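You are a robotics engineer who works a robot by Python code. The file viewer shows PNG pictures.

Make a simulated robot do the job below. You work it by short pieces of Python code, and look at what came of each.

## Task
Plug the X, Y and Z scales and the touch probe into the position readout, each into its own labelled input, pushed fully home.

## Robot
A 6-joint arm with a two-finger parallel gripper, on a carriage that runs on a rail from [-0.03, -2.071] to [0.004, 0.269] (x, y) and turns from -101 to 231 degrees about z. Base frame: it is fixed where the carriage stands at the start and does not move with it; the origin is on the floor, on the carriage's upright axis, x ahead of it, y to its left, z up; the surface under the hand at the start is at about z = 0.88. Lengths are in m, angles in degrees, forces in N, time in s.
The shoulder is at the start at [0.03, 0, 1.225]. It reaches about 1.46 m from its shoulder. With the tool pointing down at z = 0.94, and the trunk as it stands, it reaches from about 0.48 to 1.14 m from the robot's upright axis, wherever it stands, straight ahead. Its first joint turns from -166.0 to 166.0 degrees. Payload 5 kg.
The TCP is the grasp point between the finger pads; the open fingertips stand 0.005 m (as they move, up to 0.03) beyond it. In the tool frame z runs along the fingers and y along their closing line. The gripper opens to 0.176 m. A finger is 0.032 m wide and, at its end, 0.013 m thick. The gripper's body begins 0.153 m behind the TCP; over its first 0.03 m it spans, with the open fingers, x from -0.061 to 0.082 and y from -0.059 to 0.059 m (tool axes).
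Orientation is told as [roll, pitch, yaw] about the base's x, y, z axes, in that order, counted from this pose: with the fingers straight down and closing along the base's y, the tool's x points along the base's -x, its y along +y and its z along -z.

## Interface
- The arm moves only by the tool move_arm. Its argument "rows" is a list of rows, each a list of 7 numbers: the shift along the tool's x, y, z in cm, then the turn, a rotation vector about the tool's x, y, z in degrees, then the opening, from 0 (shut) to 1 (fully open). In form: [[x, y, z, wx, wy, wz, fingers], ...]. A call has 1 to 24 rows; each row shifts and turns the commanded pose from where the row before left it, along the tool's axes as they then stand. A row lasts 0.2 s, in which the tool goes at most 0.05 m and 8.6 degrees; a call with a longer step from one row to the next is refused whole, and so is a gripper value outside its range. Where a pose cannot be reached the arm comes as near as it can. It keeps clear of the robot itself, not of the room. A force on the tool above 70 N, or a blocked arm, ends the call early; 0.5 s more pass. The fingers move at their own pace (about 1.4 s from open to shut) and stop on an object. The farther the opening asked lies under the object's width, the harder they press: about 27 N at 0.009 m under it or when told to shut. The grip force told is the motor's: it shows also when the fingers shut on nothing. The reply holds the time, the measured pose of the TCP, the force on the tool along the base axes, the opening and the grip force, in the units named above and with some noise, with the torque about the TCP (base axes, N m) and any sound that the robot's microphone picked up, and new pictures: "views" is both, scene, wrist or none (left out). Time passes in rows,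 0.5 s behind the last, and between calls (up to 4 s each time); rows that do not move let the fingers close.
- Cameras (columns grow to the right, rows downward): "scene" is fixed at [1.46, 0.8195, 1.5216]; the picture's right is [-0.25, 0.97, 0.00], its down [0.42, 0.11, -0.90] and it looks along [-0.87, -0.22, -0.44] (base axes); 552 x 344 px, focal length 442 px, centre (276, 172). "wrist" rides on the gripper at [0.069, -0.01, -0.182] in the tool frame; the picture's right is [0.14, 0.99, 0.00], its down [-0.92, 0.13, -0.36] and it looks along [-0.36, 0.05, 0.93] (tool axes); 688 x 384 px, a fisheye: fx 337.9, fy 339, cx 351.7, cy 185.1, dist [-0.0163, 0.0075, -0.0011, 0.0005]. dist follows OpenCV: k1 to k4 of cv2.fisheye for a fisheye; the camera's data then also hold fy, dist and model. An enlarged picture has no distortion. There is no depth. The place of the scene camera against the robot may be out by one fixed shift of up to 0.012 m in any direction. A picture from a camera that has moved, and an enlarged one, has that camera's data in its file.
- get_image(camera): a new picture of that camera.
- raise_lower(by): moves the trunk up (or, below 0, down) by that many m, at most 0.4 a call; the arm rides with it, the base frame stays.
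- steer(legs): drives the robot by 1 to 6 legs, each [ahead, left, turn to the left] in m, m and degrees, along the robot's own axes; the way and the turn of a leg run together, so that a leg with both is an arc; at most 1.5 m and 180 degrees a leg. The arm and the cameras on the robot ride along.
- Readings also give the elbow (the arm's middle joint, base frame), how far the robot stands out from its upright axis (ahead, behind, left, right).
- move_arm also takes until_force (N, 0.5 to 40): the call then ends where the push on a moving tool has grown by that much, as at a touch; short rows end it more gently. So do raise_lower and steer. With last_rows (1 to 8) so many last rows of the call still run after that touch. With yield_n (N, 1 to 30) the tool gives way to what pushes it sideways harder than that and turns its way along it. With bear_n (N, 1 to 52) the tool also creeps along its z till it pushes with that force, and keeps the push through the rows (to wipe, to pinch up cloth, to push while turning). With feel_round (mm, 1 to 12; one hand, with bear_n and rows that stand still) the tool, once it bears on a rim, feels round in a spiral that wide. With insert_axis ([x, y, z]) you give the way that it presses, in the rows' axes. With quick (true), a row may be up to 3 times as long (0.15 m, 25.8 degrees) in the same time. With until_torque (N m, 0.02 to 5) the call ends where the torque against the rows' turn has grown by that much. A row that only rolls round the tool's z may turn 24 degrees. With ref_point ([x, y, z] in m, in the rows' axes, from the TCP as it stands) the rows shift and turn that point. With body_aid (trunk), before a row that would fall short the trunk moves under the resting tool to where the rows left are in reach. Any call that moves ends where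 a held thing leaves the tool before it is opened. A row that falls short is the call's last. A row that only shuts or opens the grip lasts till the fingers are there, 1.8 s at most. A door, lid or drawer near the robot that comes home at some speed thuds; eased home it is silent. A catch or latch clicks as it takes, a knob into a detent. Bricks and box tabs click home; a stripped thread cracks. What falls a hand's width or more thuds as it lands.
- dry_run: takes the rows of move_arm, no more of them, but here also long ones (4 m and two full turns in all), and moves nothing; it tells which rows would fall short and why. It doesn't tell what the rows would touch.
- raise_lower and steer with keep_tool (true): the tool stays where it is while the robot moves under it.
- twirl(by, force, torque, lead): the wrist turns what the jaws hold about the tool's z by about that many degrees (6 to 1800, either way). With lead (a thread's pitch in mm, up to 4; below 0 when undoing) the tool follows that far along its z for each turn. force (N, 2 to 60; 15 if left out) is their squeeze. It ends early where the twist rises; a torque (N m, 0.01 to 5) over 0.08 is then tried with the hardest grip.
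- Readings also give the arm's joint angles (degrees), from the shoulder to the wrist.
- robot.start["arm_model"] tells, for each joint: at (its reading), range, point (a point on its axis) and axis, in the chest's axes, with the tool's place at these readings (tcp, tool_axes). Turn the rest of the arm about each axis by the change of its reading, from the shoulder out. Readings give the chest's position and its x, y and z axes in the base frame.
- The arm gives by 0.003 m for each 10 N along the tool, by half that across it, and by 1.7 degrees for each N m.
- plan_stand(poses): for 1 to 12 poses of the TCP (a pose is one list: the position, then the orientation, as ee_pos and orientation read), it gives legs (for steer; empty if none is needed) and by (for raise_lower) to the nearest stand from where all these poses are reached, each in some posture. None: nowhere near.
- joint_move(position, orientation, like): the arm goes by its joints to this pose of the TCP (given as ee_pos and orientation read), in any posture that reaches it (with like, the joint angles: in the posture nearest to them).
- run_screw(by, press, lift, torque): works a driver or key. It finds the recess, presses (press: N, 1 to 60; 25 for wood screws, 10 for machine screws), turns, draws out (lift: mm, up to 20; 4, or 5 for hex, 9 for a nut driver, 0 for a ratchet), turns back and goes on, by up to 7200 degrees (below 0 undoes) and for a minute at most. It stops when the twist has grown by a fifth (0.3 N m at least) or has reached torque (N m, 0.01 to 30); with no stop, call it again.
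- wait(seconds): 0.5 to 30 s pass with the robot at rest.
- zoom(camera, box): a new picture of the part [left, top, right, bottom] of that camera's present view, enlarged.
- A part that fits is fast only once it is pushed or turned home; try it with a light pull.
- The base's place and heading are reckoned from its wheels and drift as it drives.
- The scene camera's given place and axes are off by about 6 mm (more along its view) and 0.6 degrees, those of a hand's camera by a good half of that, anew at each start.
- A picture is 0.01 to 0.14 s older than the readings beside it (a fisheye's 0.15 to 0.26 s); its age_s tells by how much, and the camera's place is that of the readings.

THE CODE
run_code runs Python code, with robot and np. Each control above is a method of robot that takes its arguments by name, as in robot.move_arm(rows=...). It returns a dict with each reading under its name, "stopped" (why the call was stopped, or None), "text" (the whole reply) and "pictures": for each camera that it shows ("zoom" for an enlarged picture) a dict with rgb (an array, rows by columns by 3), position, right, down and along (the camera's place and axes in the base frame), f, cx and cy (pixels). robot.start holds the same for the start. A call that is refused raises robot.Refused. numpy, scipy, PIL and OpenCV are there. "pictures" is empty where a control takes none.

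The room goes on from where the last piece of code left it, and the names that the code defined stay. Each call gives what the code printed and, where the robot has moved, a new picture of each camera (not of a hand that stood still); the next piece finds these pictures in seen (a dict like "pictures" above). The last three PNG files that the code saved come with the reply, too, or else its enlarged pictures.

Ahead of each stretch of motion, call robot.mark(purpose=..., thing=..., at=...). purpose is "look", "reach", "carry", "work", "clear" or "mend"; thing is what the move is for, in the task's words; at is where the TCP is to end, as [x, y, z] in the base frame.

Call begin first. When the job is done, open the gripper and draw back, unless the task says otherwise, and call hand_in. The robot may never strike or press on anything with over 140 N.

Request:
begin()

```text
The code runs in /workdir/runs/start0.
time: 0.0
ee_pos: [0.604, 0.0723, 1.3108]
orientation: [0.1, 0.1, 0.0]
ft_force: [-1.8, -1.4, 0.1]
moment: [0.02, 0.0, -0.01]
gripper_width: 0.176
grasp_force: 0.2
joint angles: [-7.2, 9.9, 0.0, 112.4, 0.0, 57.7, 7.2]
elbow: [0.1831, 0.0222, 1.8593]
trunk travel left (down, up): [-0.192, 0.158]
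robot x, y, heading: [-0.0017, -0.0013, -0.0]
stands out: [0.664, 0.247, 0.501, 2.303]
chest position: [-0.0005, 0.0003, 1.2265]
chest axes: [[1.0, 0.0, 0.0], [0.0, 1.0, 0.0], [0.0, 0.0, 1.0]]
at 0 s; pictures: scene, wrist
```

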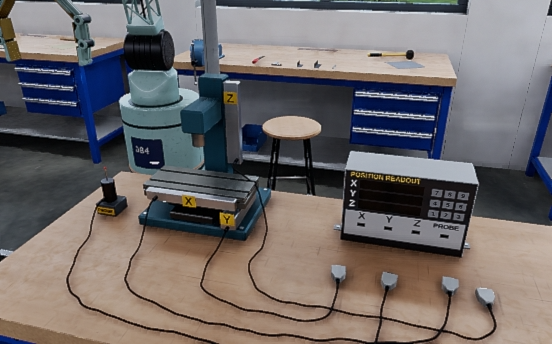

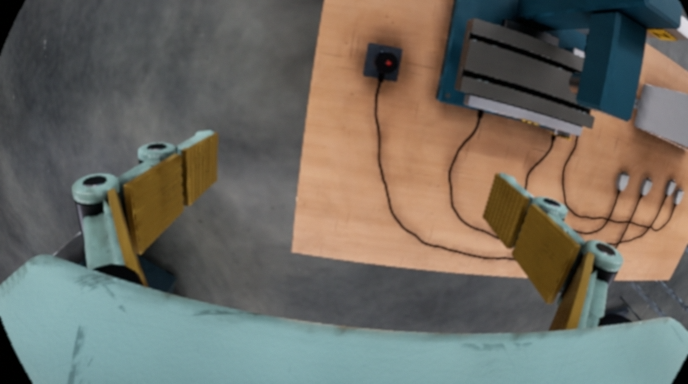

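```python
from PIL import Image
print({k:v for k,v in robot.start.items() if k!='pictures'})
for k,p in robot.start['pictures'].items():
    print(k,{a:b for a,b in p.items() if a!='rgb'})
def zz(cam,box,name):
    r=robot.zoom(camera=cam,box=box)
    p=r['pictures']['zoom']
    Image.fromarray(p['rgb']).save(name)
    print(name,p['rgb'].shape,{a:b for a,b in p.items() if a!='rgb'})
    return p
z1=zz('scene',[320,140,500,270],'a.png')
z2=zz('scene',[300,244,520,344],'b.png')
z3=zz('scene',[50,160,350,344],'c.png')
```

```text
{'stopped': None, 'text': 'time: 0.0\nee_pos: [0.604, 0.0723, 1.3108]\norientation: [0.1, 0.1, 0.0]\nft_force: [-1.8, -1.4, 0.1]\nmoment: [0.02, 0.0, -0.01]\ngripper_width: 0.176\ngrasp_force: 0.2\njoint angles: [-7.2, 9.9, 0.0, 112.4, 0.0, 57.7, 7.2]\nelbow: [0.1831, 0.0222, 1.8593]\ntrunk travel left (down, up): [-0.192, 0.158]\nrobot x, y, heading: [-0.0017, -0.0013, -0.0]\nstands out: [0.664, 0.247, 0.501, 2.303]\nchest position: [-0.0005, 0.0003, 1.2265]\nchest axes: [[1.0, 0.0, 0.0], [0.0, 1.0, 0.0], [0.0, 0.0, 1.0]]', 'time': 0.0, 'ee_pos': [0.604, 0.0723, 1.3108], 'orientation': [0.1, 0.1, 0.0], 'ft_force': [-1.8, -1.4, 0.1], 'moment': [0.02, 0.0, -0.01], 'gripper_width': 0.176, 'grasp_force': 0.2, 'joint angles': [-7.2, 9.9, 0.0, 112.4, 0.0, 57.7, 7.2], 'elbow': [0.1831, 0.0222, 1.8593], 'trunk travel left (down, up)': [-0.192, 0.158], 'robot x, y, heading': [-0.0017, -0.0013, -0.0], 'stands out': [0.664, 0.247, 0.501, 2.303], 'chest position': [-0.0005, 0.0003, 1.2265], 'chest axes': [[1.0, 0.0, 0.0], [0.0, 1.0, 0.0], [0.0, 0.0, 1.0]], 'arm_model': {'at': [-7.23, 9.93, 0.0, 112.39, 0.0, 57.68, 7.24], 'range': [[-164.0, 164.0], [-84.0, 118.0], [0.0, 0.0], [2.0, 147.0], [-164.0, 164.0], [-115.0, 115.0], [-172.0, 172.0]], 'point': [[0.03,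 0.0, -0.178], [0.03, 0.0, 0.0], [0.0633, 0.0042, 0.192], [0.1851, 0.0197, 0.6321], [0.3351, 0.0387, 0.5897], [0.6033, 0.0728, 0.4187], [0.6033, 0.0728, 0.3487]], 'axis': [[0.0, 0.0, -1.0], [-0.1259, 0.992, 0.0], [0.0, 0.0, 0.0], [-0.1259, 0.992, 0.0], [0.8384, 0.1064, -0.5346], [-0.126, 0.992, -0.0001], [0.0, -0.0001, -1.0]], 'slides': [False, False, False, False, False, False, False], 'tcp': [0.6033, 0.0727, 0.0857], 'tool_axes': [[-1.0, 0.0, 0.0], [0.0, 1.0, -0.0001], [0.0, -0.0001, -1.0]]}}
scene {'position': array([1.46  , 0.8195, 1.5216]), 'right': array([-0.2474,  0.9689,  0.    ]), 'down': array([ 0.4217,  0.1077, -0.9003]), 'along': array([-0.8723, -0.2227, -0.4353]), 'f': 441.6, 'cx': 276.0, 'cy': 172.0, 'age_s': 0.104}
wrist {'position': array([0.5345, 0.0618, 1.4919]), 'right': array([-1.374e-01,  9.905e-01, -8.000e-04]), 'down': array([0.9229, 0.1283, 0.3631]), 'along': array([ 0.3598,  0.0491, -0.9317]), 'f': 337.9, 'cx': 351.7, 'cy': 185.1, 'fy': 339.0, 'dist': array([-0.0163,  0.0075, -0.0011,  0.0005]), 'model': 'fisheye', 'age_s': 0.202}
a.png (344, 552, 3) {'position': array([1.46  , 0.8195, 1.5216]), 'right': array([-0.2474,  0.9689,  0.    ]), 'down': array([ 0.4217,  0.1077, -0.9003]), 'along': array([-0.8723, -0.2227, -0.4353]), 'f': 1168.6, 'cx': -78.6, 'cy': 84.7, 'age_s': 0.104}
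b.png (344, 552, 3) {'position': array([1.46  , 0.8195, 1.5216]), 'right': array([-0.2474,  0.9689,  0.    ]), 'down': array([ 0.4217,  0.1077, -0.9003]), 'along': array([-0.8723, -0.2227, -0.4353]), 'f': 1108.0, 'cx': -60.2, 'cy': -87.6, 'age_s': 0.104}
c.png (344, 552, 3) {'position': array([1.46  , 0.8195, 1.5216]), 'right': array([-0.2474,  0.9689,  0.    ]), 'down': array([ 0.4217,  0.1077, -0.9003]), 'along': array([-0.8723, -0.2227, -0.4353]), 'f': 812.6, 'cx': 415.8, 'cy': 27.5, 'age_s': 0.104}
at 0 s; pictures: a.png, b.png, c.png
```

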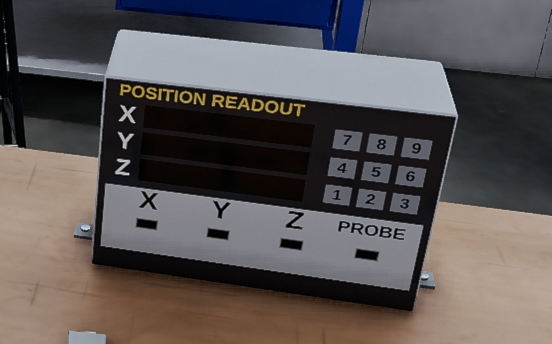

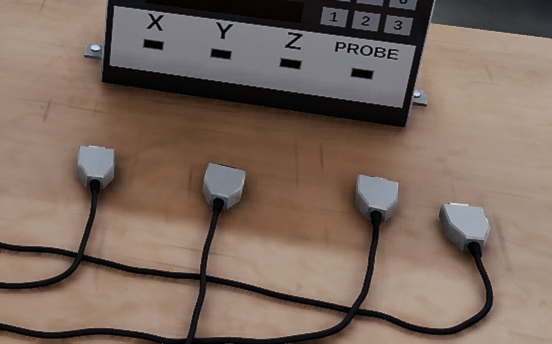

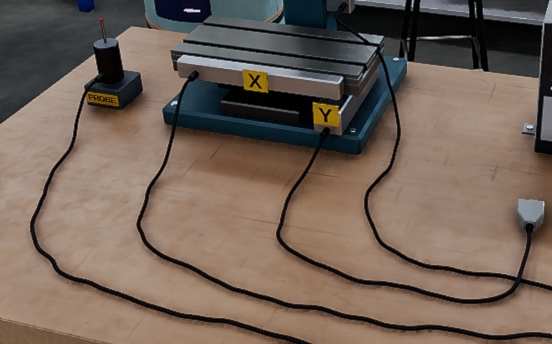

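```python
def zq(cam,box):
    r=robot.zoom(camera=cam,box=box)
    return r['pictures']['zoom']
def sheet(ps,name,cols=2):
    h=max(p['rgb'].shape[0] for p in ps); w=max(p['rgb'].shape[1] for p in ps)
    rows=(len(ps)+cols-1)//cols
    im=np.zeros((h*rows,w*cols,3),np.uint8)
    for i,p in enumerate(ps):
        a=p['rgb']; im[(i//cols)*h:(i//cols)*h+a.shape[0],(i%cols)*w:(i%cols)*w+a.shape[1]]=a
    Image.fromarray(im).save(name)
def cbox(cx,cy,w,asp=344/552):
    h=w*asp
    return [cx-w/2,cy-h/2,cx+w/2,cy+h/2]
PZ=[zq('scene',cbox(x,y,60)) for x,y in [(339,274),(389,282),(451,286),(486,298)]]
sheet(PZ,'a.png')
SZ=[zq('scene',cbox(x,y,50)) for x,y in [(360,224),(387,228),(415,232),(444,236)]]
sheet(SZ,'b.png')
for p in PZ+SZ: print(p['f'],p['cx'],p['cy'])
w=zz('wrist',[480,150,688,290],'c.png')
```

```text
4061.8 -303.5 -766.2
4061.8 -763.4 -839.8
4061.8 -1333.6 -876.6
4061.8 -1655.6 -986.9
4869.0 -650.2 -401.3
4869.0 -947.8 -445.4
4869.0 -1256.6 -489.5
4869.0 -1576.3 -533.6
c.png (688, 688, 3) {'position': array([0.5345, 0.0618, 1.4919]), 'right': array([-1.374e-01,  9.905e-01, -8.000e-04]), 'down': array([0.9229, 0.1283, 0.3631]), 'along': array([ 0.3598,  0.0491, -0.9317]), 'f': 540.9, 'cx': -217.4, 'cy': 247.7, 'age_s': 0.202}
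at 0 s; pictures: a.png, b.png, c.png
```

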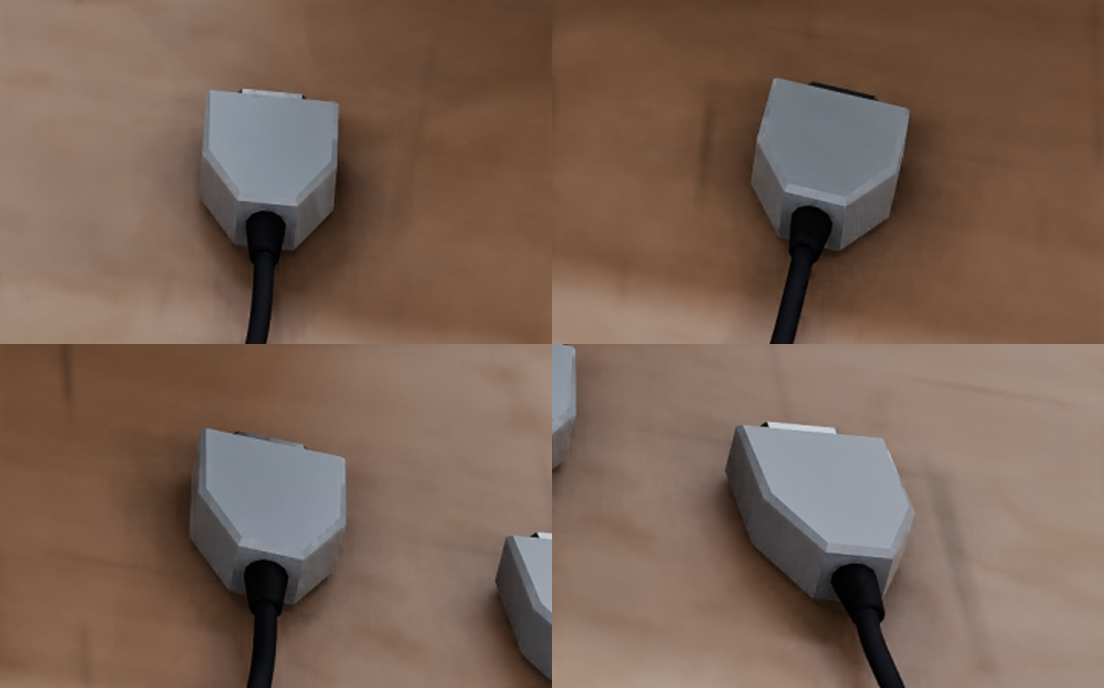

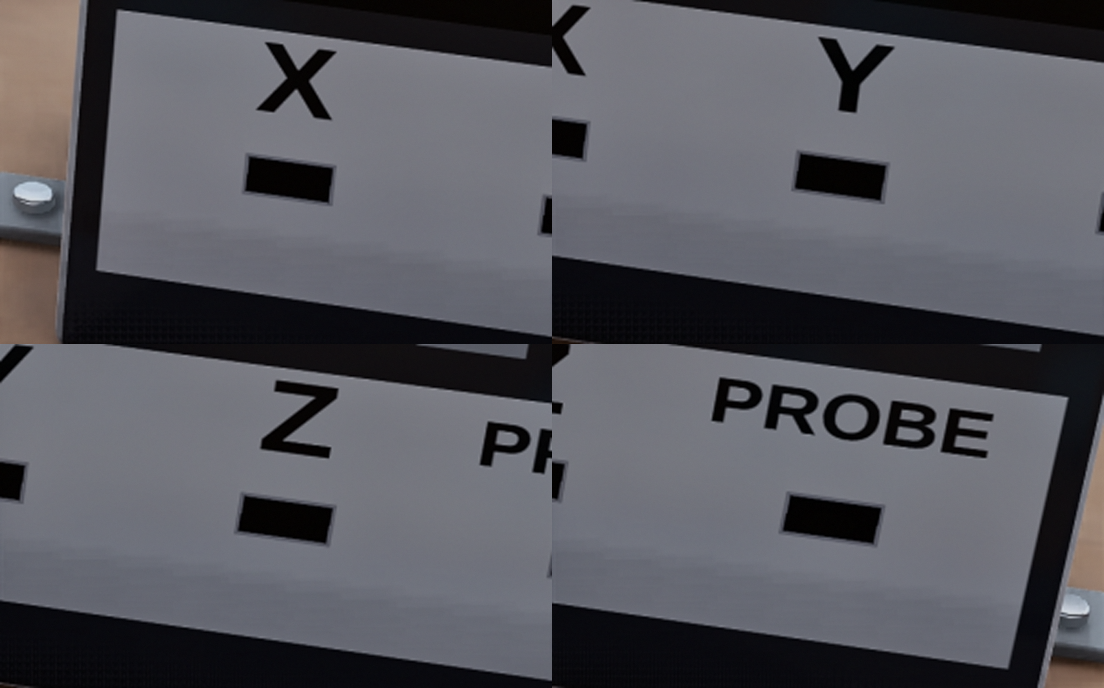

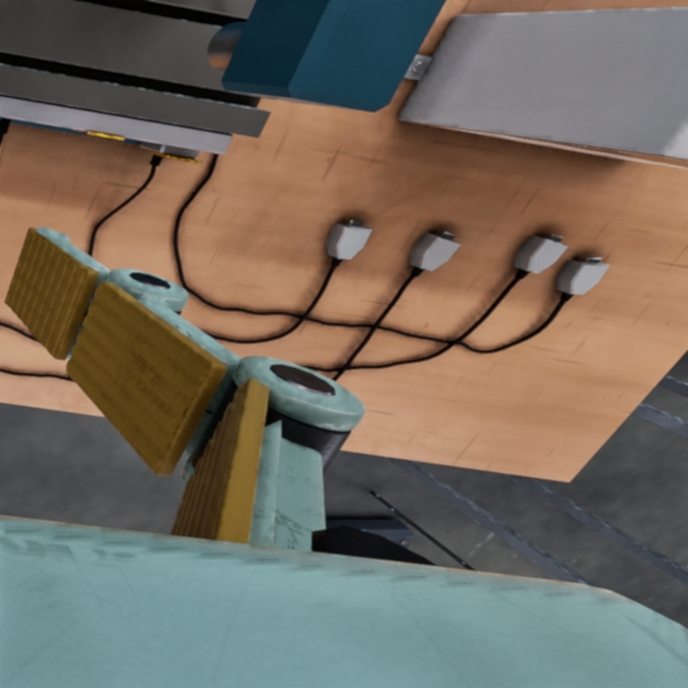

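```python
import cv2
from scipy.spatial.transform import Rotation as Rot
from scipy.optimize import least_squares
np.set_printoptions(precision=4,suppress=True,linewidth=150)
def ray(p,u,v):
    if p.get('model')=='fisheye':
        K=np.array([[p['f'],0,p['cx']],[0,p['fy'],p['cy']],[0,0,1]])
        x,y=cv2.fisheye.undistortPoints(np.array([[[u,v]]],float),K,np.array(p['dist']))[0,0]
    else:
        x=(u-p['cx'])/p['f']; y=(v-p['cy'])/p['f']
    d=x*p['right']+y*p['down']+p['along']
    return np.array(p['position']),d/np.linalg.norm(d)
def onz(p,u,v,z):
    o,d=ray(p,u,v); return o+d*(z-o[2])/d[2]
def proj(p,P):
    P=np.atleast_2d(P)-p['position']
    c=np.stack([P@p['right'],P@p['down'],P@p['along']],1)
    if p.get('model')=='fisheye':
        r=np.hypot(c[:,0],c[:,1]); th=np.arctan2(r,c[:,2]); k=p['dist']
        td=th*(1+k[0]*th**2+k[1]*th**4+k[2]*th**6+k[3]*th**8)
        return np.stack([p['cx']+p['f']*td*c[:,0]/r,p['cy']+p['fy']*td*c[:,1]/r],1)
    return np.stack([p['cx']+p['f']*c[:,0]/c[:,2],p['cy']+p['f']*c[:,1]/c[:,2]],1)
def tri(obs):
    A=np.zeros((3,3));b=np.zeros(3); rs=[]
    for p,u,v in obs:
        o,d=ray(p,u,v); M=np.eye(3)-np.outer(d,d); A+=M; b+=M@o; rs.append((o,M))
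    X=np.linalg.solve(A,b)
    return X,[float(np.linalg.norm(M@(X-o))) for o,M in rs]
S0=robot.start['pictures']['scene']; W0=robot.start['pictures']['wrist']
print('plug tops')
for p,(u,v),(a,b) in zip(PZ,[(270,140),(278,135),(272,147),(283,145)],[(351,238),(438,249),(543,251),(586,273)]):
    print(onz(p,u,v,0.896), tri([(p,u,v),(w,a,b)]))
print('readout bottom', onz(z1,93,263,0.88), onz(z1,414,310,0.88))
print('bolt',tri([(z1,85,229),(w,417,66)]))
print('top front left',tri([(z1,105,78),(w,401,120)]))
print('top back left',tri([(z1,121,30),(w,456,15)]))
print('table corners',onz(W0,293,252,0.88),onz(w,570,482,0.88))
for n,uv in [('probe',(110,212)),('mill fl',(141,222)),('mill fr',(245,240)),('mill br',(271,197)),('table back',(500,220)),('table back l',(120,172))]:
    print(n,onz(S0,*uv,0.88))
```

```text
plug tops
[0.6603 0.7587 0.896 ] (array([0.6603, 0.7573, 0.8938]), [0.0021258649473472435, 0.0021258649473472457])
[0.6585 0.869  0.896 ] (array([0.6591, 0.8676, 0.8938]), [0.0025663497954146147, 0.00256634979541482])
[0.6439 0.9966 0.896 ] (array([0.6444, 0.9951, 0.893 ]), [0.003132813495523811, 0.003132813495523724])
[0.6642 1.0654 0.896 ] (array([0.6639, 1.0646, 0.8929]), [0.0026098004670489353, 0.002609800467048697])
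readout bottom [0.5141 0.7478 0.88  ] [0.5166 1.0371 0.88  ]
bolt (array([0.4699, 0.7332, 0.8872]), [0.0014407557723683001, 0.0014407557723682299])
top front left (array([0.501 , 0.7012, 1.0106]), [0.06813486187223605, 0.06813486187223622])
top back left (array([0.4073, 0.7043, 1.0141]), [0.07368022538478244, 0.07368022538478236])
table corners [ 0.9416 -0.0104  0.88  ] [0.976 1.282 0.88 ]
probe [0.54  0.103 0.88 ]
mill fl [0.5656 0.2144 0.88  ]
mill fr [0.5769 0.513  0.88  ]
mill br [0.3443 0.5192 0.88  ]
table back [0.3144 1.157  0.88  ]
table back l [ 0.3031 -0.0132  0.88  ]
at 0 s; pictures: none, as the robot has not moved
```

```python
w2=zz('wrist',[610,70,688,170],'a.png')
z4=zz('scene',[150,0,330,200],'b.png')
w3=zz('wrist',[360,60,688,290],'c.png')
def onx(p,u,v,x):
    o,d=ray(p,u,v); return o+d*(x-o[0])/d[0]
print(onx(z1,105,78,0.5141),onx(z1,456,118,0.5166))
for p,uv in zip(SZ,[(289,180),(289,177),(286,176),(281,175)]): print(onx(p,*uv,0.515))
```

```text
a.png (688, 688, 3) {'position': array([0.5345, 0.0618, 1.4919]), 'right': array([-0.1374,  0.9905, -0.0008]), 'down': array([0.9229, 0.1283, 0.3631]), 'along': array([ 0.3598,  0.0491, -0.9317]), 'f': 948.2, 'cx': -920.3, 'cy': 645.1, 'age_s': 0.202}
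b.png (344, 552, 3) {'position': array([1.46  , 0.8195, 1.5216]), 'right': array([-0.2474,  0.9689,  0.    ]), 'down': array([ 0.4217,  0.1077, -0.9003]), 'along': array([-0.8723, -0.2227, -0.4353]), 'f': 759.6, 'cx': 337.9, 'cy': 295.8, 'age_s': 0.104}
c.png (688, 688, 3) {'position': array([0.5345, 0.0618, 1.4919]), 'right': array([-0.1374,  0.9905, -0.0008]), 'down': array([0.9229, 0.1283, 0.3631]), 'along': array([ 0.3598,  0.0491, -0.9317]), 'f': 405.8, 'cx': -10.1, 'cy': 367.7, 'age_s': 0.202}
[0.5141 0.7459 1.0762] [0.5166 1.0362 1.0749]
[0.515  0.7946 0.9318]
[0.515  0.8594 0.9314]
[0.515  0.9242 0.9308]
[0.515  0.9892 0.9304]
at 0 s; pictures: a.png, b.png, c.png
```

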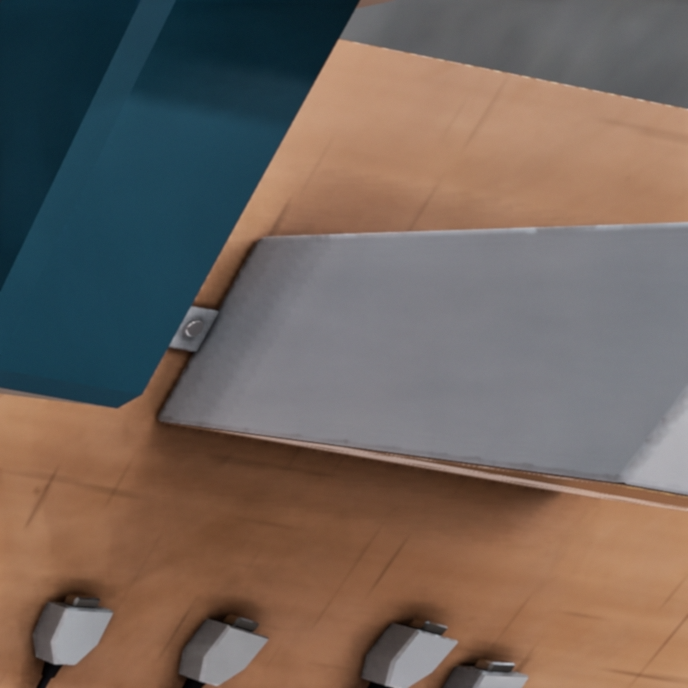

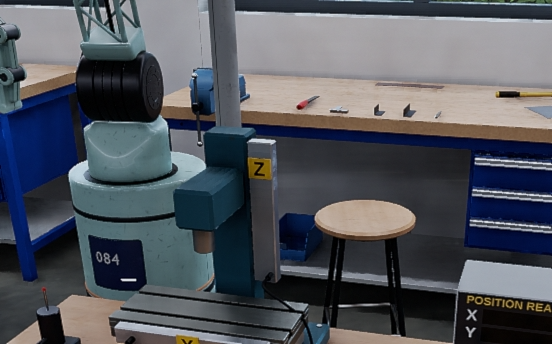

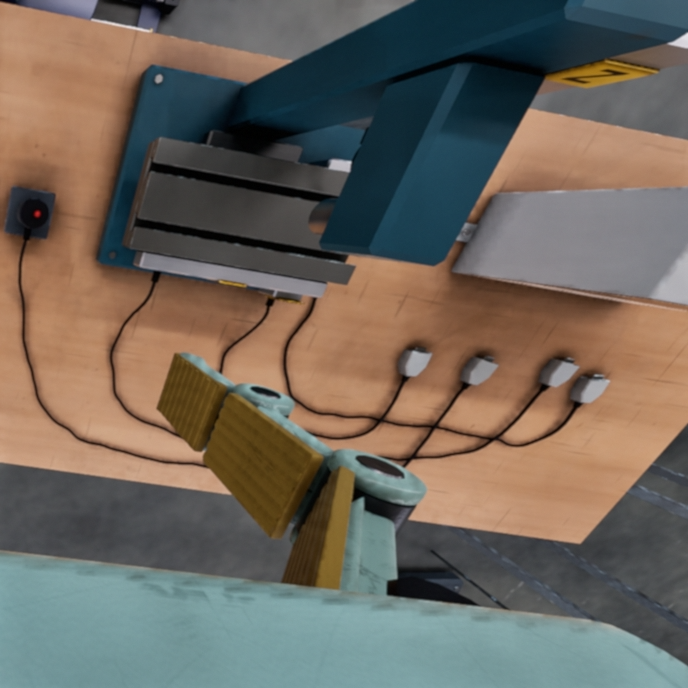

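```python
z5=zz('scene',[165,40,265,130],'a.png')
z6=zz('scene',[0,0,276,172],'b.png')
z7=zz('scene',[290,290,450,344],'c.png')
print('head front top right',tri([(z4,211,195),(w3,440,262)]))
print('col top front right',tri([(z4,247,137),(w3,630,45)]), onx(z4,230,130,0.38))
poses=[[0.67,1.065,0.915,0,15,10],[0.67,0.76,0.915,0,15,0],[0.54,0.79,0.96,0,15,0],[0.54,0.99,0.96,0,15,0],[0.70,1.065,1.03,0,15,10]]
try:
    print(robot.plan_stand(poses=poses))
except Exception as e: print(e)
```

```text
a.png (344, 552, 3) {'position': array([1.46  , 0.8195, 1.5216]), 'right': array([-0.2474,  0.9689,  0.    ]), 'down': array([ 0.4217,  0.1077, -0.9003]), 'along': array([-0.8723, -0.2227, -0.4353]), 'f': 1687.9, 'cx': 509.2, 'cy': 504.5, 'age_s': 0.104}
b.png (344, 552, 3) {'position': array([1.46  , 0.8195, 1.5216]), 'right': array([-0.2474,  0.9689,  0.    ]), 'down': array([ 0.4217,  0.1077, -0.9003]), 'along': array([-0.8723, -0.2227, -0.4353]), 'f': 883.2, 'cx': 552.0, 'cy': 344.0, 'age_s': 0.104}
c.png (344, 552, 3) {'position': array([1.46  , 0.8195, 1.5216]), 'right': array([-0.2474,  0.9689,  0.    ]), 'down': array([ 0.4217,  0.1077, -0.9003]), 'along': array([-0.8723, -0.2227, -0.4353]), 'f': 1523.5, 'cx': -48.3, 'cy': -249.4, 'age_s': 0.104}
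head front top right (array([0.5235, 0.3965, 1.1862]), [0.0023419443788630185, 0.00234194437886326])
col top front right (array([0.3994, 0.401 , 1.2303]), [0.01103760511179993, 0.011037605111799893]) [0.38   0.3734 1.2441]
{'stopped': None, 'text': 'legs: None\nby: None', 'legs': None, 'by': None, 'pictures': {}}
at 0 s; pictures: scene, wrist, a.png, b.png, c.png
```

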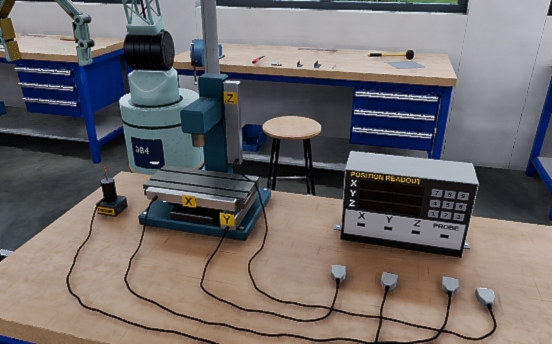

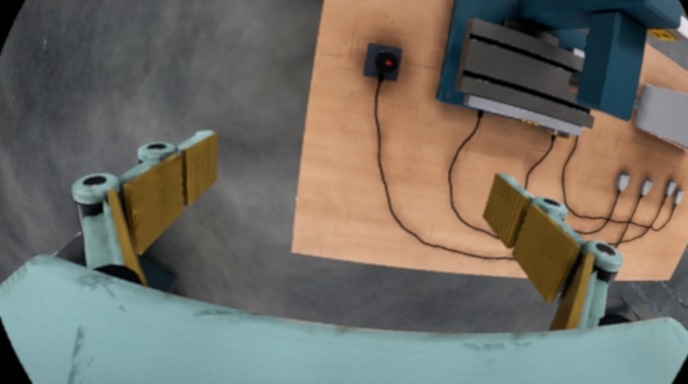

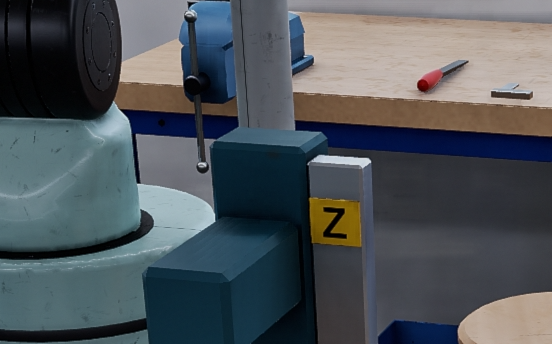

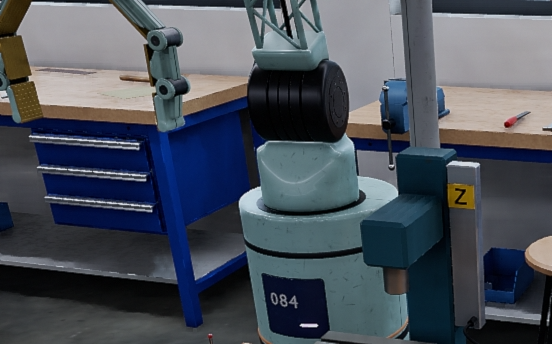

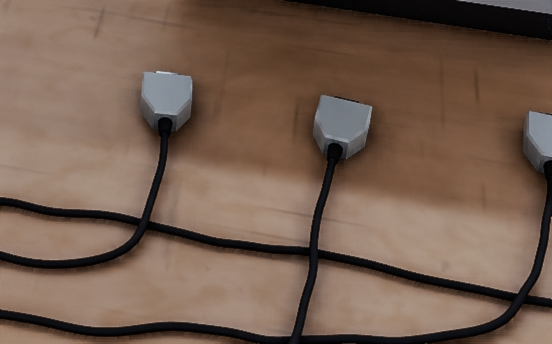

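```python
for ps in [[0.67,1.065,0.915,0,15,10],[0.67,1.065,0.915,0,0,10],[0.67,1.065,0.915,0,8,10],[0.655,0.997,0.915,0,15,0],[0.67,0.76,0.915,0,15,0],[0.54,0.79,0.96,0,15,0],[0.54,0.99,0.96,0,15,0],[0.70,1.065,1.03,0,15,10],[0.67,1.065,1.0,0,0,10]]:
    r=robot.plan_stand(poses=[ps]); print(ps,r['legs'],r['by'])
for x in [0.33,0.28,0.2,0.1,0,-0.2,-0.5]:
    P=onx(z5,262,60,x); 
    print(P,[proj(W0,[P[0],P[1],z])[0].round() for z in (0,0.5,0.88,1.2)])
w4=zz('wrist',[330,0,620,110],'a.png')
```

```text
[0.67, 1.065, 0.915, 0, 15, 10] None None
[0.67, 1.065, 0.915, 0, 0, 10] [[0.0038, 0.2653, 0.0]] 0.0
[0.67, 1.065, 0.915, 0, 8, 10] [[0.0038, 0.2653, 0.0]] 0.0
[0.655, 0.997, 0.915, 0, 15, 0] [[0.0038, 0.2653, 0.0]] 0.0
[0.67, 0.76, 0.915, 0, 15, 0] [[0.0033, 0.2303, 0.0]] 0.0
[0.54, 0.79, 0.96, 0, 15, 0] [[0.002, 0.136, 0.0]] 0.0
[0.54, 0.99, 0.96, 0, 15, 0] [[0.0038, 0.2653, 0.0]] 0.0
[0.7, 1.065, 1.03, 0, 15, 10] None None
[0.67, 1.065, 1.0, 0, 0, 10] [[0.0038, 0.2653, 0.0]] 0.0
[0.33   0.3507 1.2851] [array([424.,  25.]), array([459.,  11.]), array([517., -11.]), array([634., -47.])]
[0.28   0.3299 1.2747] [array([421.,  14.]), array([454.,  -6.]), array([510., -37.]), array([621., -90.])]
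[0.2    0.2967 1.2579] [array([416.,  -5.]), array([447., -33.]), array([497., -77.]), array([ 596., -152.])]
[0.1    0.2552 1.237 ] [array([410., -27.]), array([437., -65.]), array([ 481., -122.]), array([ 561., -217.])]
[0.     0.2137 1.2161] [array([403., -49.]), array([427., -95.]), array([ 463., -162.]), array([ 526., -266.])]
[-0.2     0.1308  1.1742] [array([390., -90.]), array([ 406., -148.]), array([ 430., -225.]), array([ 465., -334.])]
[-0.5     0.0063  1.1114] [array([ 371., -143.]), array([ 378., -210.]), array([ 387., -289.]), array([ 398., -389.])]
a.png (688, 688, 3) {'position': array([0.5345, 0.0618, 1.4919]), 'right': array([-0.1374,  0.9905, -0.0008]), 'down': array([0.9229, 0.1283, 0.3631]), 'along': array([ 0.3598,  0.0491, -0.9317]), 'f': 537.1, 'cx': 38.5, 'cy': 627.7, 'age_s': 0.202}
at 0 s; pictures: scene, wrist, a.png
```

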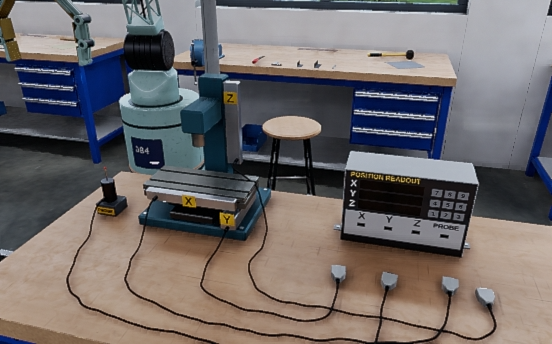

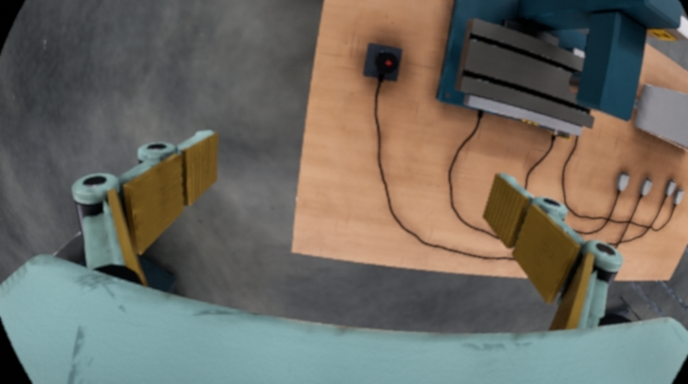

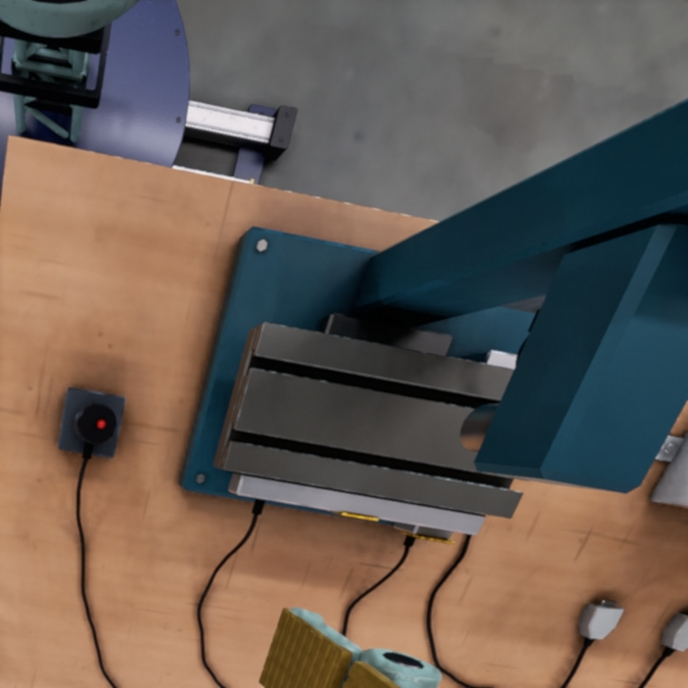

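```python
w5=zz('wrist',[200,0,688,40],'a.png')
```

```text
a.png (688, 688, 3) {'position': array([0.5345, 0.0618, 1.4919]), 'right': array([-0.1374,  0.9905, -0.0008]), 'down': array([0.9229, 0.1283, 0.3631]), 'along': array([ 0.3598,  0.0491, -0.9317]), 'f': 255.6, 'cx': 139.8, 'cy': 548.0, 'age_s': 0.202}
at 0 s; pictures: a.png
```

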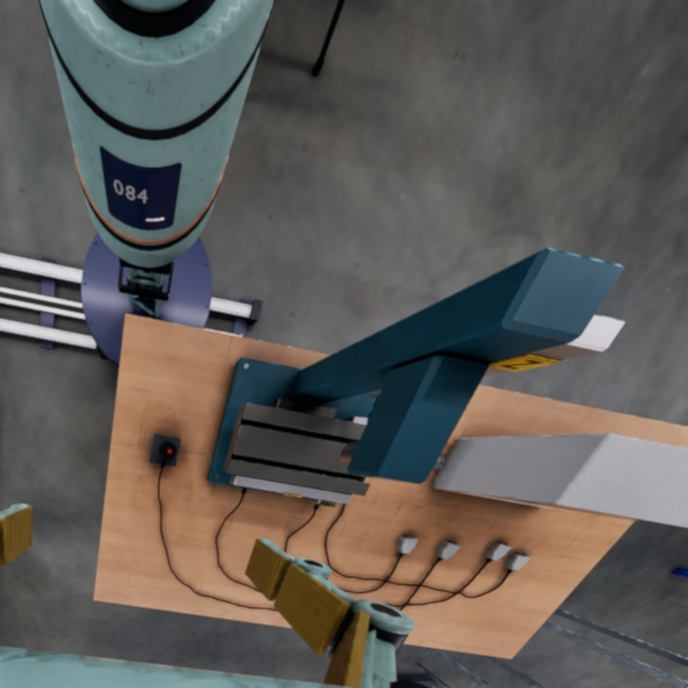

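```python
from scipy.spatial.transform import Slerp
from scipy.interpolate import CubicSpline
R0=np.diag([-1.,1.,-1.])
def Rof(o): return Rot.from_euler('xyz',o,degrees=True).as_matrix()@R0
def oof(R): return Rot.from_matrix(R@R0.T).as_euler('xyz',degrees=True)
def rows_from(p0,Ra,poses,grips):
    rows=[];p=np.array(p0,float);R=Ra
    for (q,Q),g in zip(poses,grips):
        d=R.T@(q-p)*100; wv=Rot.from_matrix(R.T@Q).as_rotvec(degrees=True)
        rows.append([*map(float,d),*map(float,wv),float(g)]); p=np.array(q);R=Q
    return rows
def bez(pts,t):
    pts=[np.array(p,float) for p in pts]
    while len(pts)>1: pts=[a*(1-t)+b*t for a,b in zip(pts[:-1],pts[1:])]
    return pts[0]
def ease(n,k=1.0):
    t=np.arange(1,n+1)/n
    return (1-k)*t+k*(3*t**2-2*t**3)
def path(p0,Ra,ctrl,Rb,n,g0,g1,k=1.0):
    s=ease(n,k); sl=Slerp([0,1],Rot.from_matrix([Ra,Rb]))
    poses=[(bez([p0]+list(ctrl),t),sl(min(t,1)).as_matrix()) for t in s]
    return rows_from(p0,Ra,poses,[g0+(g1-g0)*t for t in s])
def show(r):
    print({k:r.get(k) for k in ['stopped','time','ee_pos','orientation','ft_force','moment','gripper_width','grasp_force','joint angles','elbow']})
robot.mark(purpose='reach',thing='X scale plug',at=[0.67,0.90,1.13])
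r=robot.steer(legs=[[0.0038,0.2653,0.0]]); print(r['text'])
cp=np.array(r['ee_pos']); cR=Rof([0,0,r['robot x, y, heading'][2]])
tp=np.array([0.67,0.90,1.13]); tR=Rof([0,-8,179])
rows=path(cp,cR,[[0.68,0.62,1.33],tp],tR,24,1.0,0.055/0.176,k=0.25)
print(np.abs(np.array(rows)).max(0), max(np.linalg.norm(x[3:6]) for x in rows))
print(robot.dry_run(rows=rows)['text'])
```

```text
time: 2.2
ee_pos: [0.6078, 0.3326, 1.3099]
orientation: [0.0, 0.0, -0.3]
ft_force: [-0.3, 0.6, 0.3]
moment: [-0.03, 0.0, 0.0]
gripper_width: 0.176
grasp_force: 0.1
joint angles: [-7.2, 9.9, 0.0, 112.4, 0.0, 57.7, 7.2]
elbow: [0.191, 0.2839, 1.8561]
trunk travel left (down, up): [-0.192, 0.158]
robot x, y, heading: [0.0051, 0.2649, -0.6]
stands out: [0.664, 0.247, 0.405, 2.566]
chest position: [0.0042, 0.2646, 1.2248]
chest axes: [[1.0, -0.0072, 0.0001], [0.0072, 1.0, 0.0], [-0.0001, 0.0, 1.0]]
[2.622  1.9991 1.4132 0.5868 0.002  8.3918 0.9776] 8.412299689925927
every row is in reach
at 2 s; pictures: scene, wrist
```

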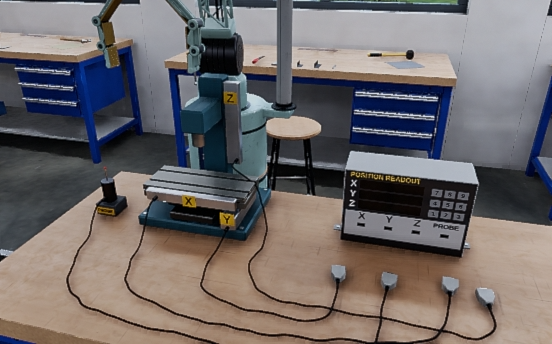

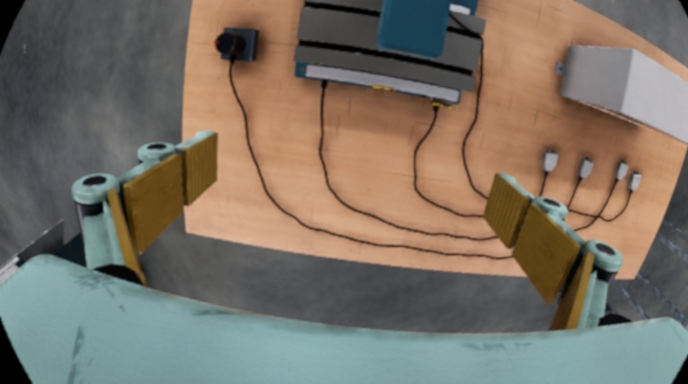

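```python
A_w=seen['wrist']
A1=zq('wrist',[530,30,688,200]); A2=zq('wrist',[535,130,655,210])
cR=Rof([0,0,-0.4])
rows=path(cp,cR,[[0.68,0.62,1.33],tp],tR,24,1.0,0.055/0.176,k=0.25)
r=robot.move_arm(rows=rows); show(r)
cp=tp.copy(); cR=tR.copy(); cg=0.055/0.176
```

```text
{'stopped': None, 'time': 8.1, 'ee_pos': [0.6707, 0.8996, 1.1317], 'orientation': [0.1, -8.1, 179.0], 'ft_force': [-0.6, -0.1, 0.7], 'moment': [0.07, -0.04, -0.02], 'gripper_width': 0.0554, 'grasp_force': 0.1, 'joint angles': [-43.3, 45.8, 0.0, 72.6, 6.0, 67.6, -138.7], 'elbow': [0.4011, 0.6015, 1.645]}
at 8 s; pictures: scene, wrist, 037_zoom.png, 038_zoom.png
```

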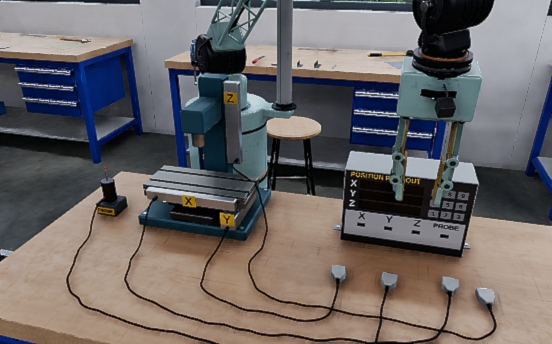

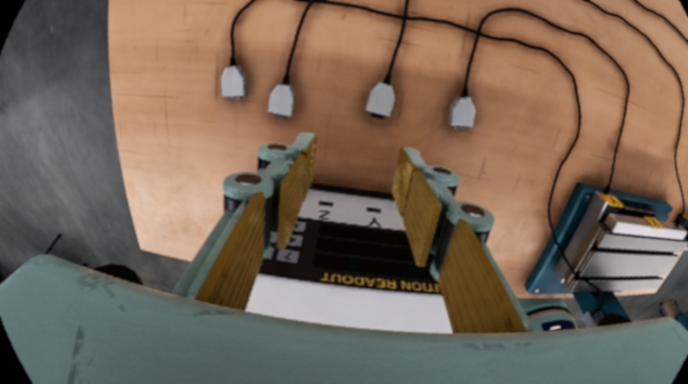

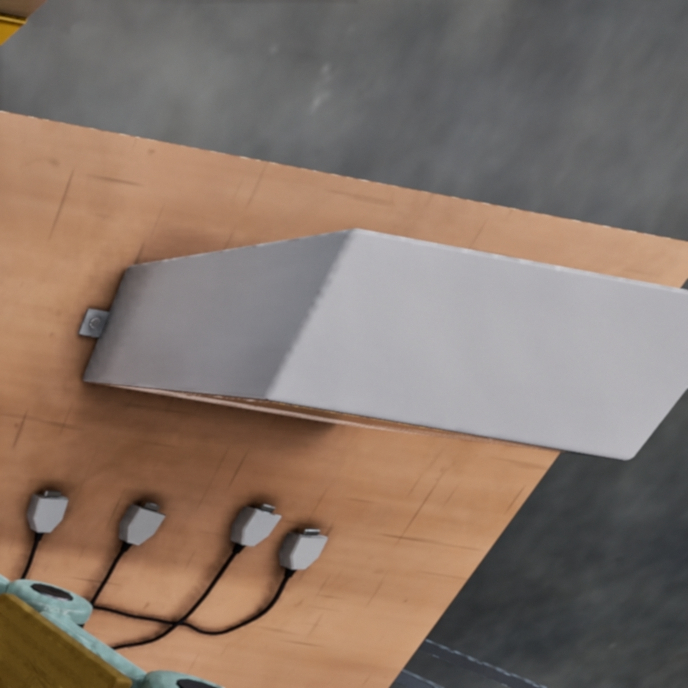

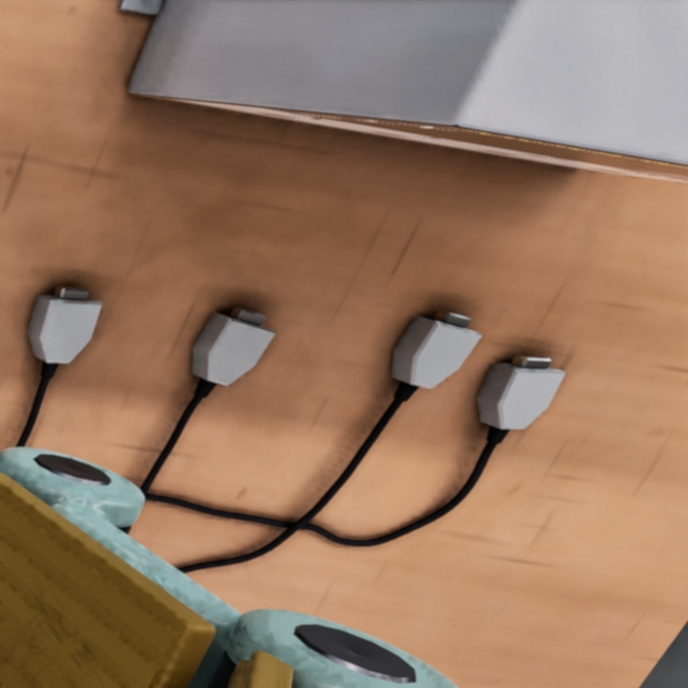

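```python
B_w=seen['wrist']; B_s=seen['scene']; B_r=r
Bc=zz('wrist',[220,0,688,10],'a.png')
def sq(cx,cy,w): return [cx-w/2,cy-w/2,cx+w/2,cy+w/2]
BP=[zq('wrist',sq(x,y,64)) for x,y in [(463,112),(381,100),(282,100),(233,82)]]
sheet(BP,'b.png')
BS=zz('wrist',sq(352,200,170),'c.png')
for p in BP: print(p['position'],p['f'],p['cx'],p['cy'],p['along'])
print(B_w['position'],B_w['along'])
```

```text
a.png (688, 688, 3) {'position': array([0.7653, 0.907 , 1.3033]), 'right': array([ 0.1209, -0.9924, -0.019 ]), 'down': array([-0.8642, -0.1147,  0.4899]), 'along': array([-0.4884, -0.0428, -0.8716]), 'f': 263.7, 'cx': 122.4, 'cy': 565.3, 'age_s': 0.22}
c.png (688, 688, 3) {'position': array([0.7653, 0.907 , 1.3033]), 'right': array([ 0.1209, -0.9924, -0.019 ]), 'down': array([-0.8642, -0.1147,  0.4899]), 'along': array([-0.4884, -0.0428, -0.8716]), 'f': 1295.2, 'cx': 342.4, 'cy': 281.4, 'age_s': 0.22}
[0.7653 0.907  1.3033] 2566.5 -567.7 944.1 [-0.4884 -0.0428 -0.8716]
[0.7653 0.907  1.3033] 2566.5 108.8 1015.2 [-0.4884 -0.0428 -0.8716]
[0.7653 0.907  1.3033] 2566.5 906.3 1026.1 [-0.4884 -0.0428 -0.8716]
[0.7653 0.907  1.3033] 2566.5 1342.0 1210.2 [-0.4884 -0.0428 -0.8716]
[0.7653 0.907  1.3033] [-0.4884 -0.0428 -0.8716]
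at 8 s; pictures: a.png, b.png, c.png
```

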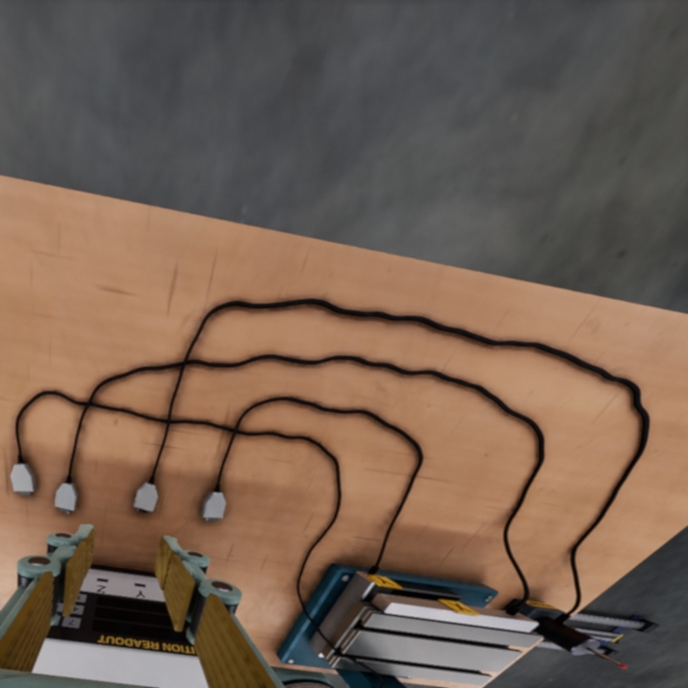

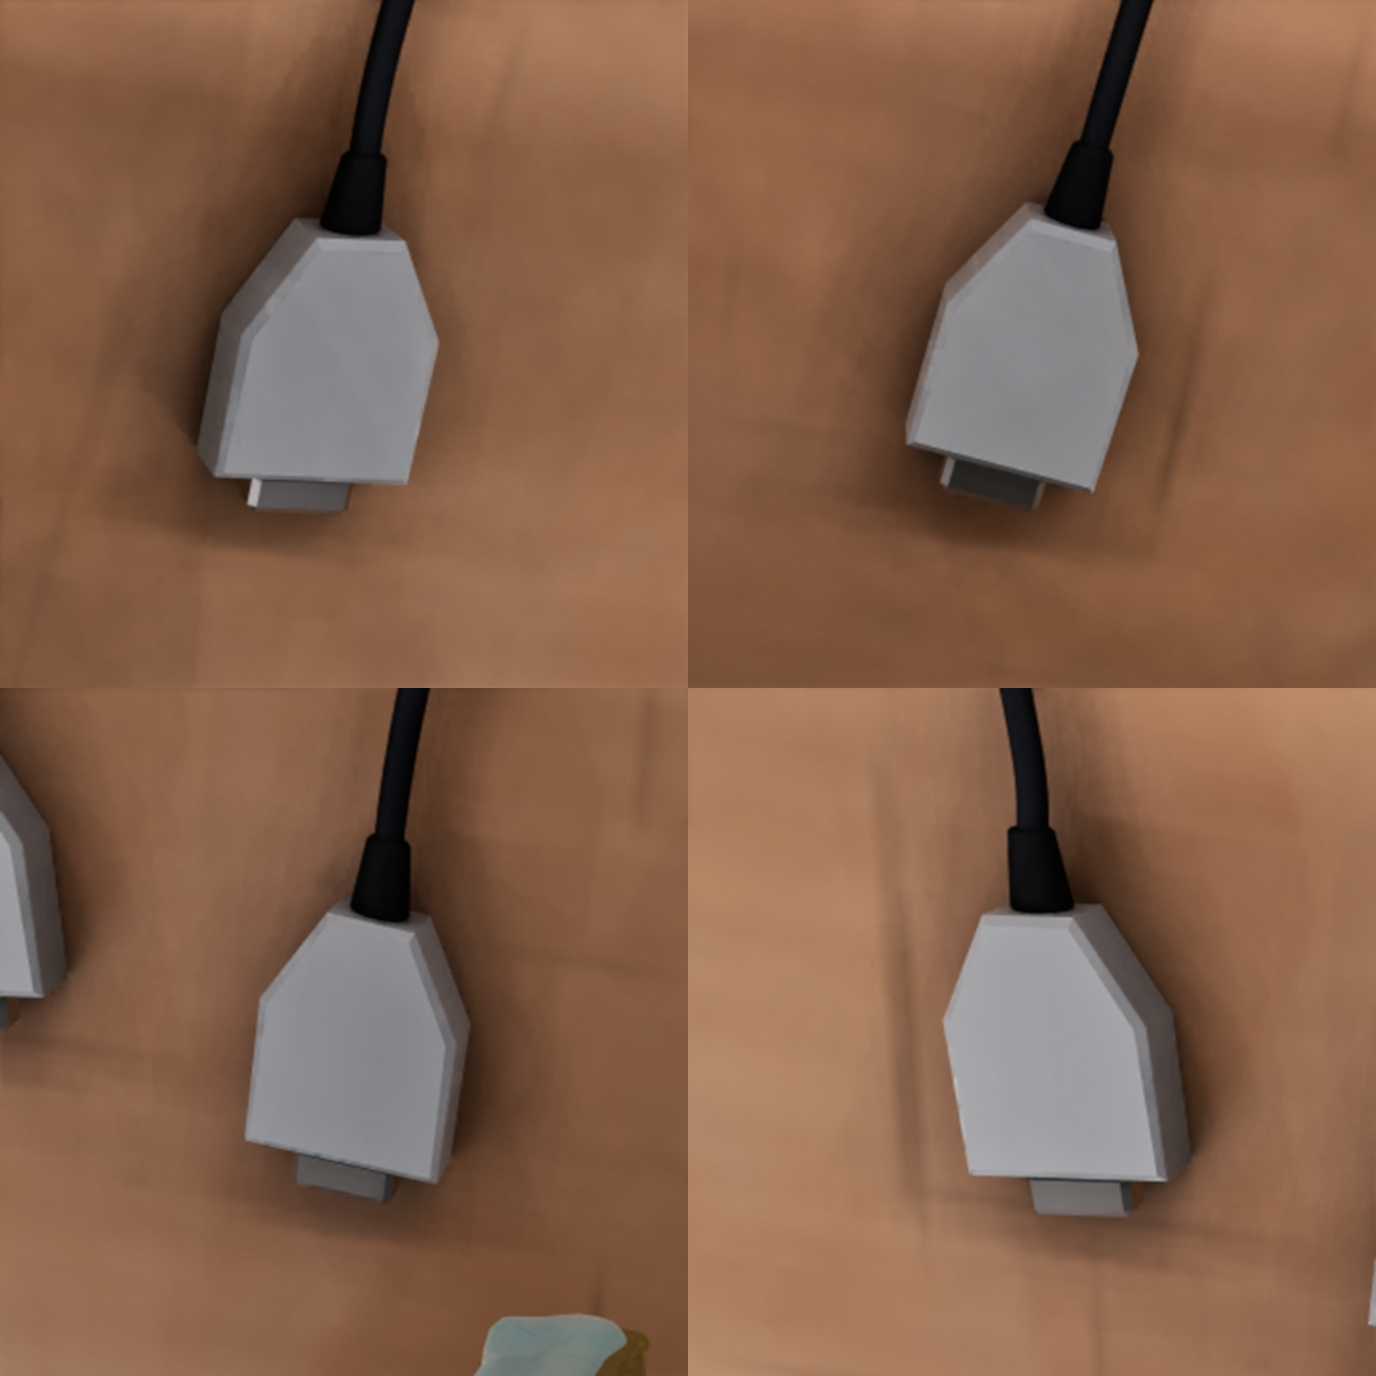

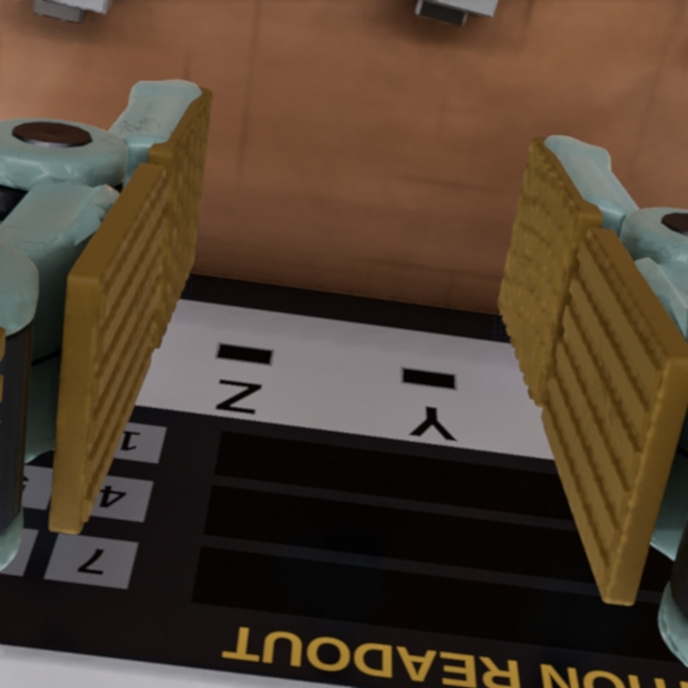

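```python
BF=zq('scene',cbox(421,190,92)); 
BFl=zq('wrist',sq(298,160,80)); BFr=zq('wrist',sq(410,175,80))
def grid(p,scale=1,step=50):
    im=cv2.resize(p['rgb'],None,fx=scale,fy=scale,interpolation=cv2.INTER_CUBIC)
    return {'rgb':im}
sheet([BFl,BFr],'a.png'); Image.fromarray(grid(BF,2)['rgb']).save('b.png')
pts3w=[(246,451),(437,496),(260,310),(456,356),(329,224),(416,244)]
pts3s=[(346,115),(205,85),(346,172),(199,145),(300,214),(238,202)]
for a,b in zip(pts3w,pts3s):
    print(onz(BP[2],*a,0.8945),onz(PZ[2],*b,0.8945),tri([(BP[2],*a),(PZ[2],*b)]))
print(tri([(BS,245,354),(SZ[2],286,176)]),tri([(BS,429,378),(SZ[1],289,177)]))
g=robot.get_image(camera='wrist'); print(g.keys(), g['pictures']['wrist']['position'])
```

```text
[0.6289 1.0067 0.8945] [0.6256 1.015  0.8945] (array([0.6297, 1.0102, 0.8969]), [0.003927519183814251, 0.00392751918381442])
[0.6253 0.9755 0.8945] [0.6223 0.9837 0.8945] (array([0.6264, 0.979 , 0.8973]), [0.003932970197843483, 0.0039329701978435055])
[0.6522 1.0044 0.8945] [0.6469 1.0127 0.8945] (array([0.6534, 1.0074, 0.8989]), [0.0038846919461622336, 0.0038846919461626855])
[0.6488 0.9732 0.8945] [0.6454 0.9806 0.8945] (array([0.6499, 0.9762, 0.8977]), [0.0034946510594917927, 0.0034946510594915017])
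[0.6669 0.9936 0.8945] [0.6647 1.0009 0.8945] (array([0.6674, 0.9969, 0.8962]), [0.003495354430385047, 0.003495354430384691])
[0.6656 0.98   0.8945] [0.664  0.9876 0.8945] (array([0.6661, 0.9835, 0.8959]), [0.0036611381114544936, 0.003661138111454679])
(array([0.5312, 0.9202, 0.9413]), [0.0022840226531691795, 0.0022840226531692376]) (array([0.5301, 0.8574, 0.9413]), [0.0013893859335004535, 0.0013893859335003462])
dict_keys(['stopped', 'text', 'taken', 'pictures']) [0.7653 0.907  1.3033]
at 8 s; pictures: a.png, b.png
```

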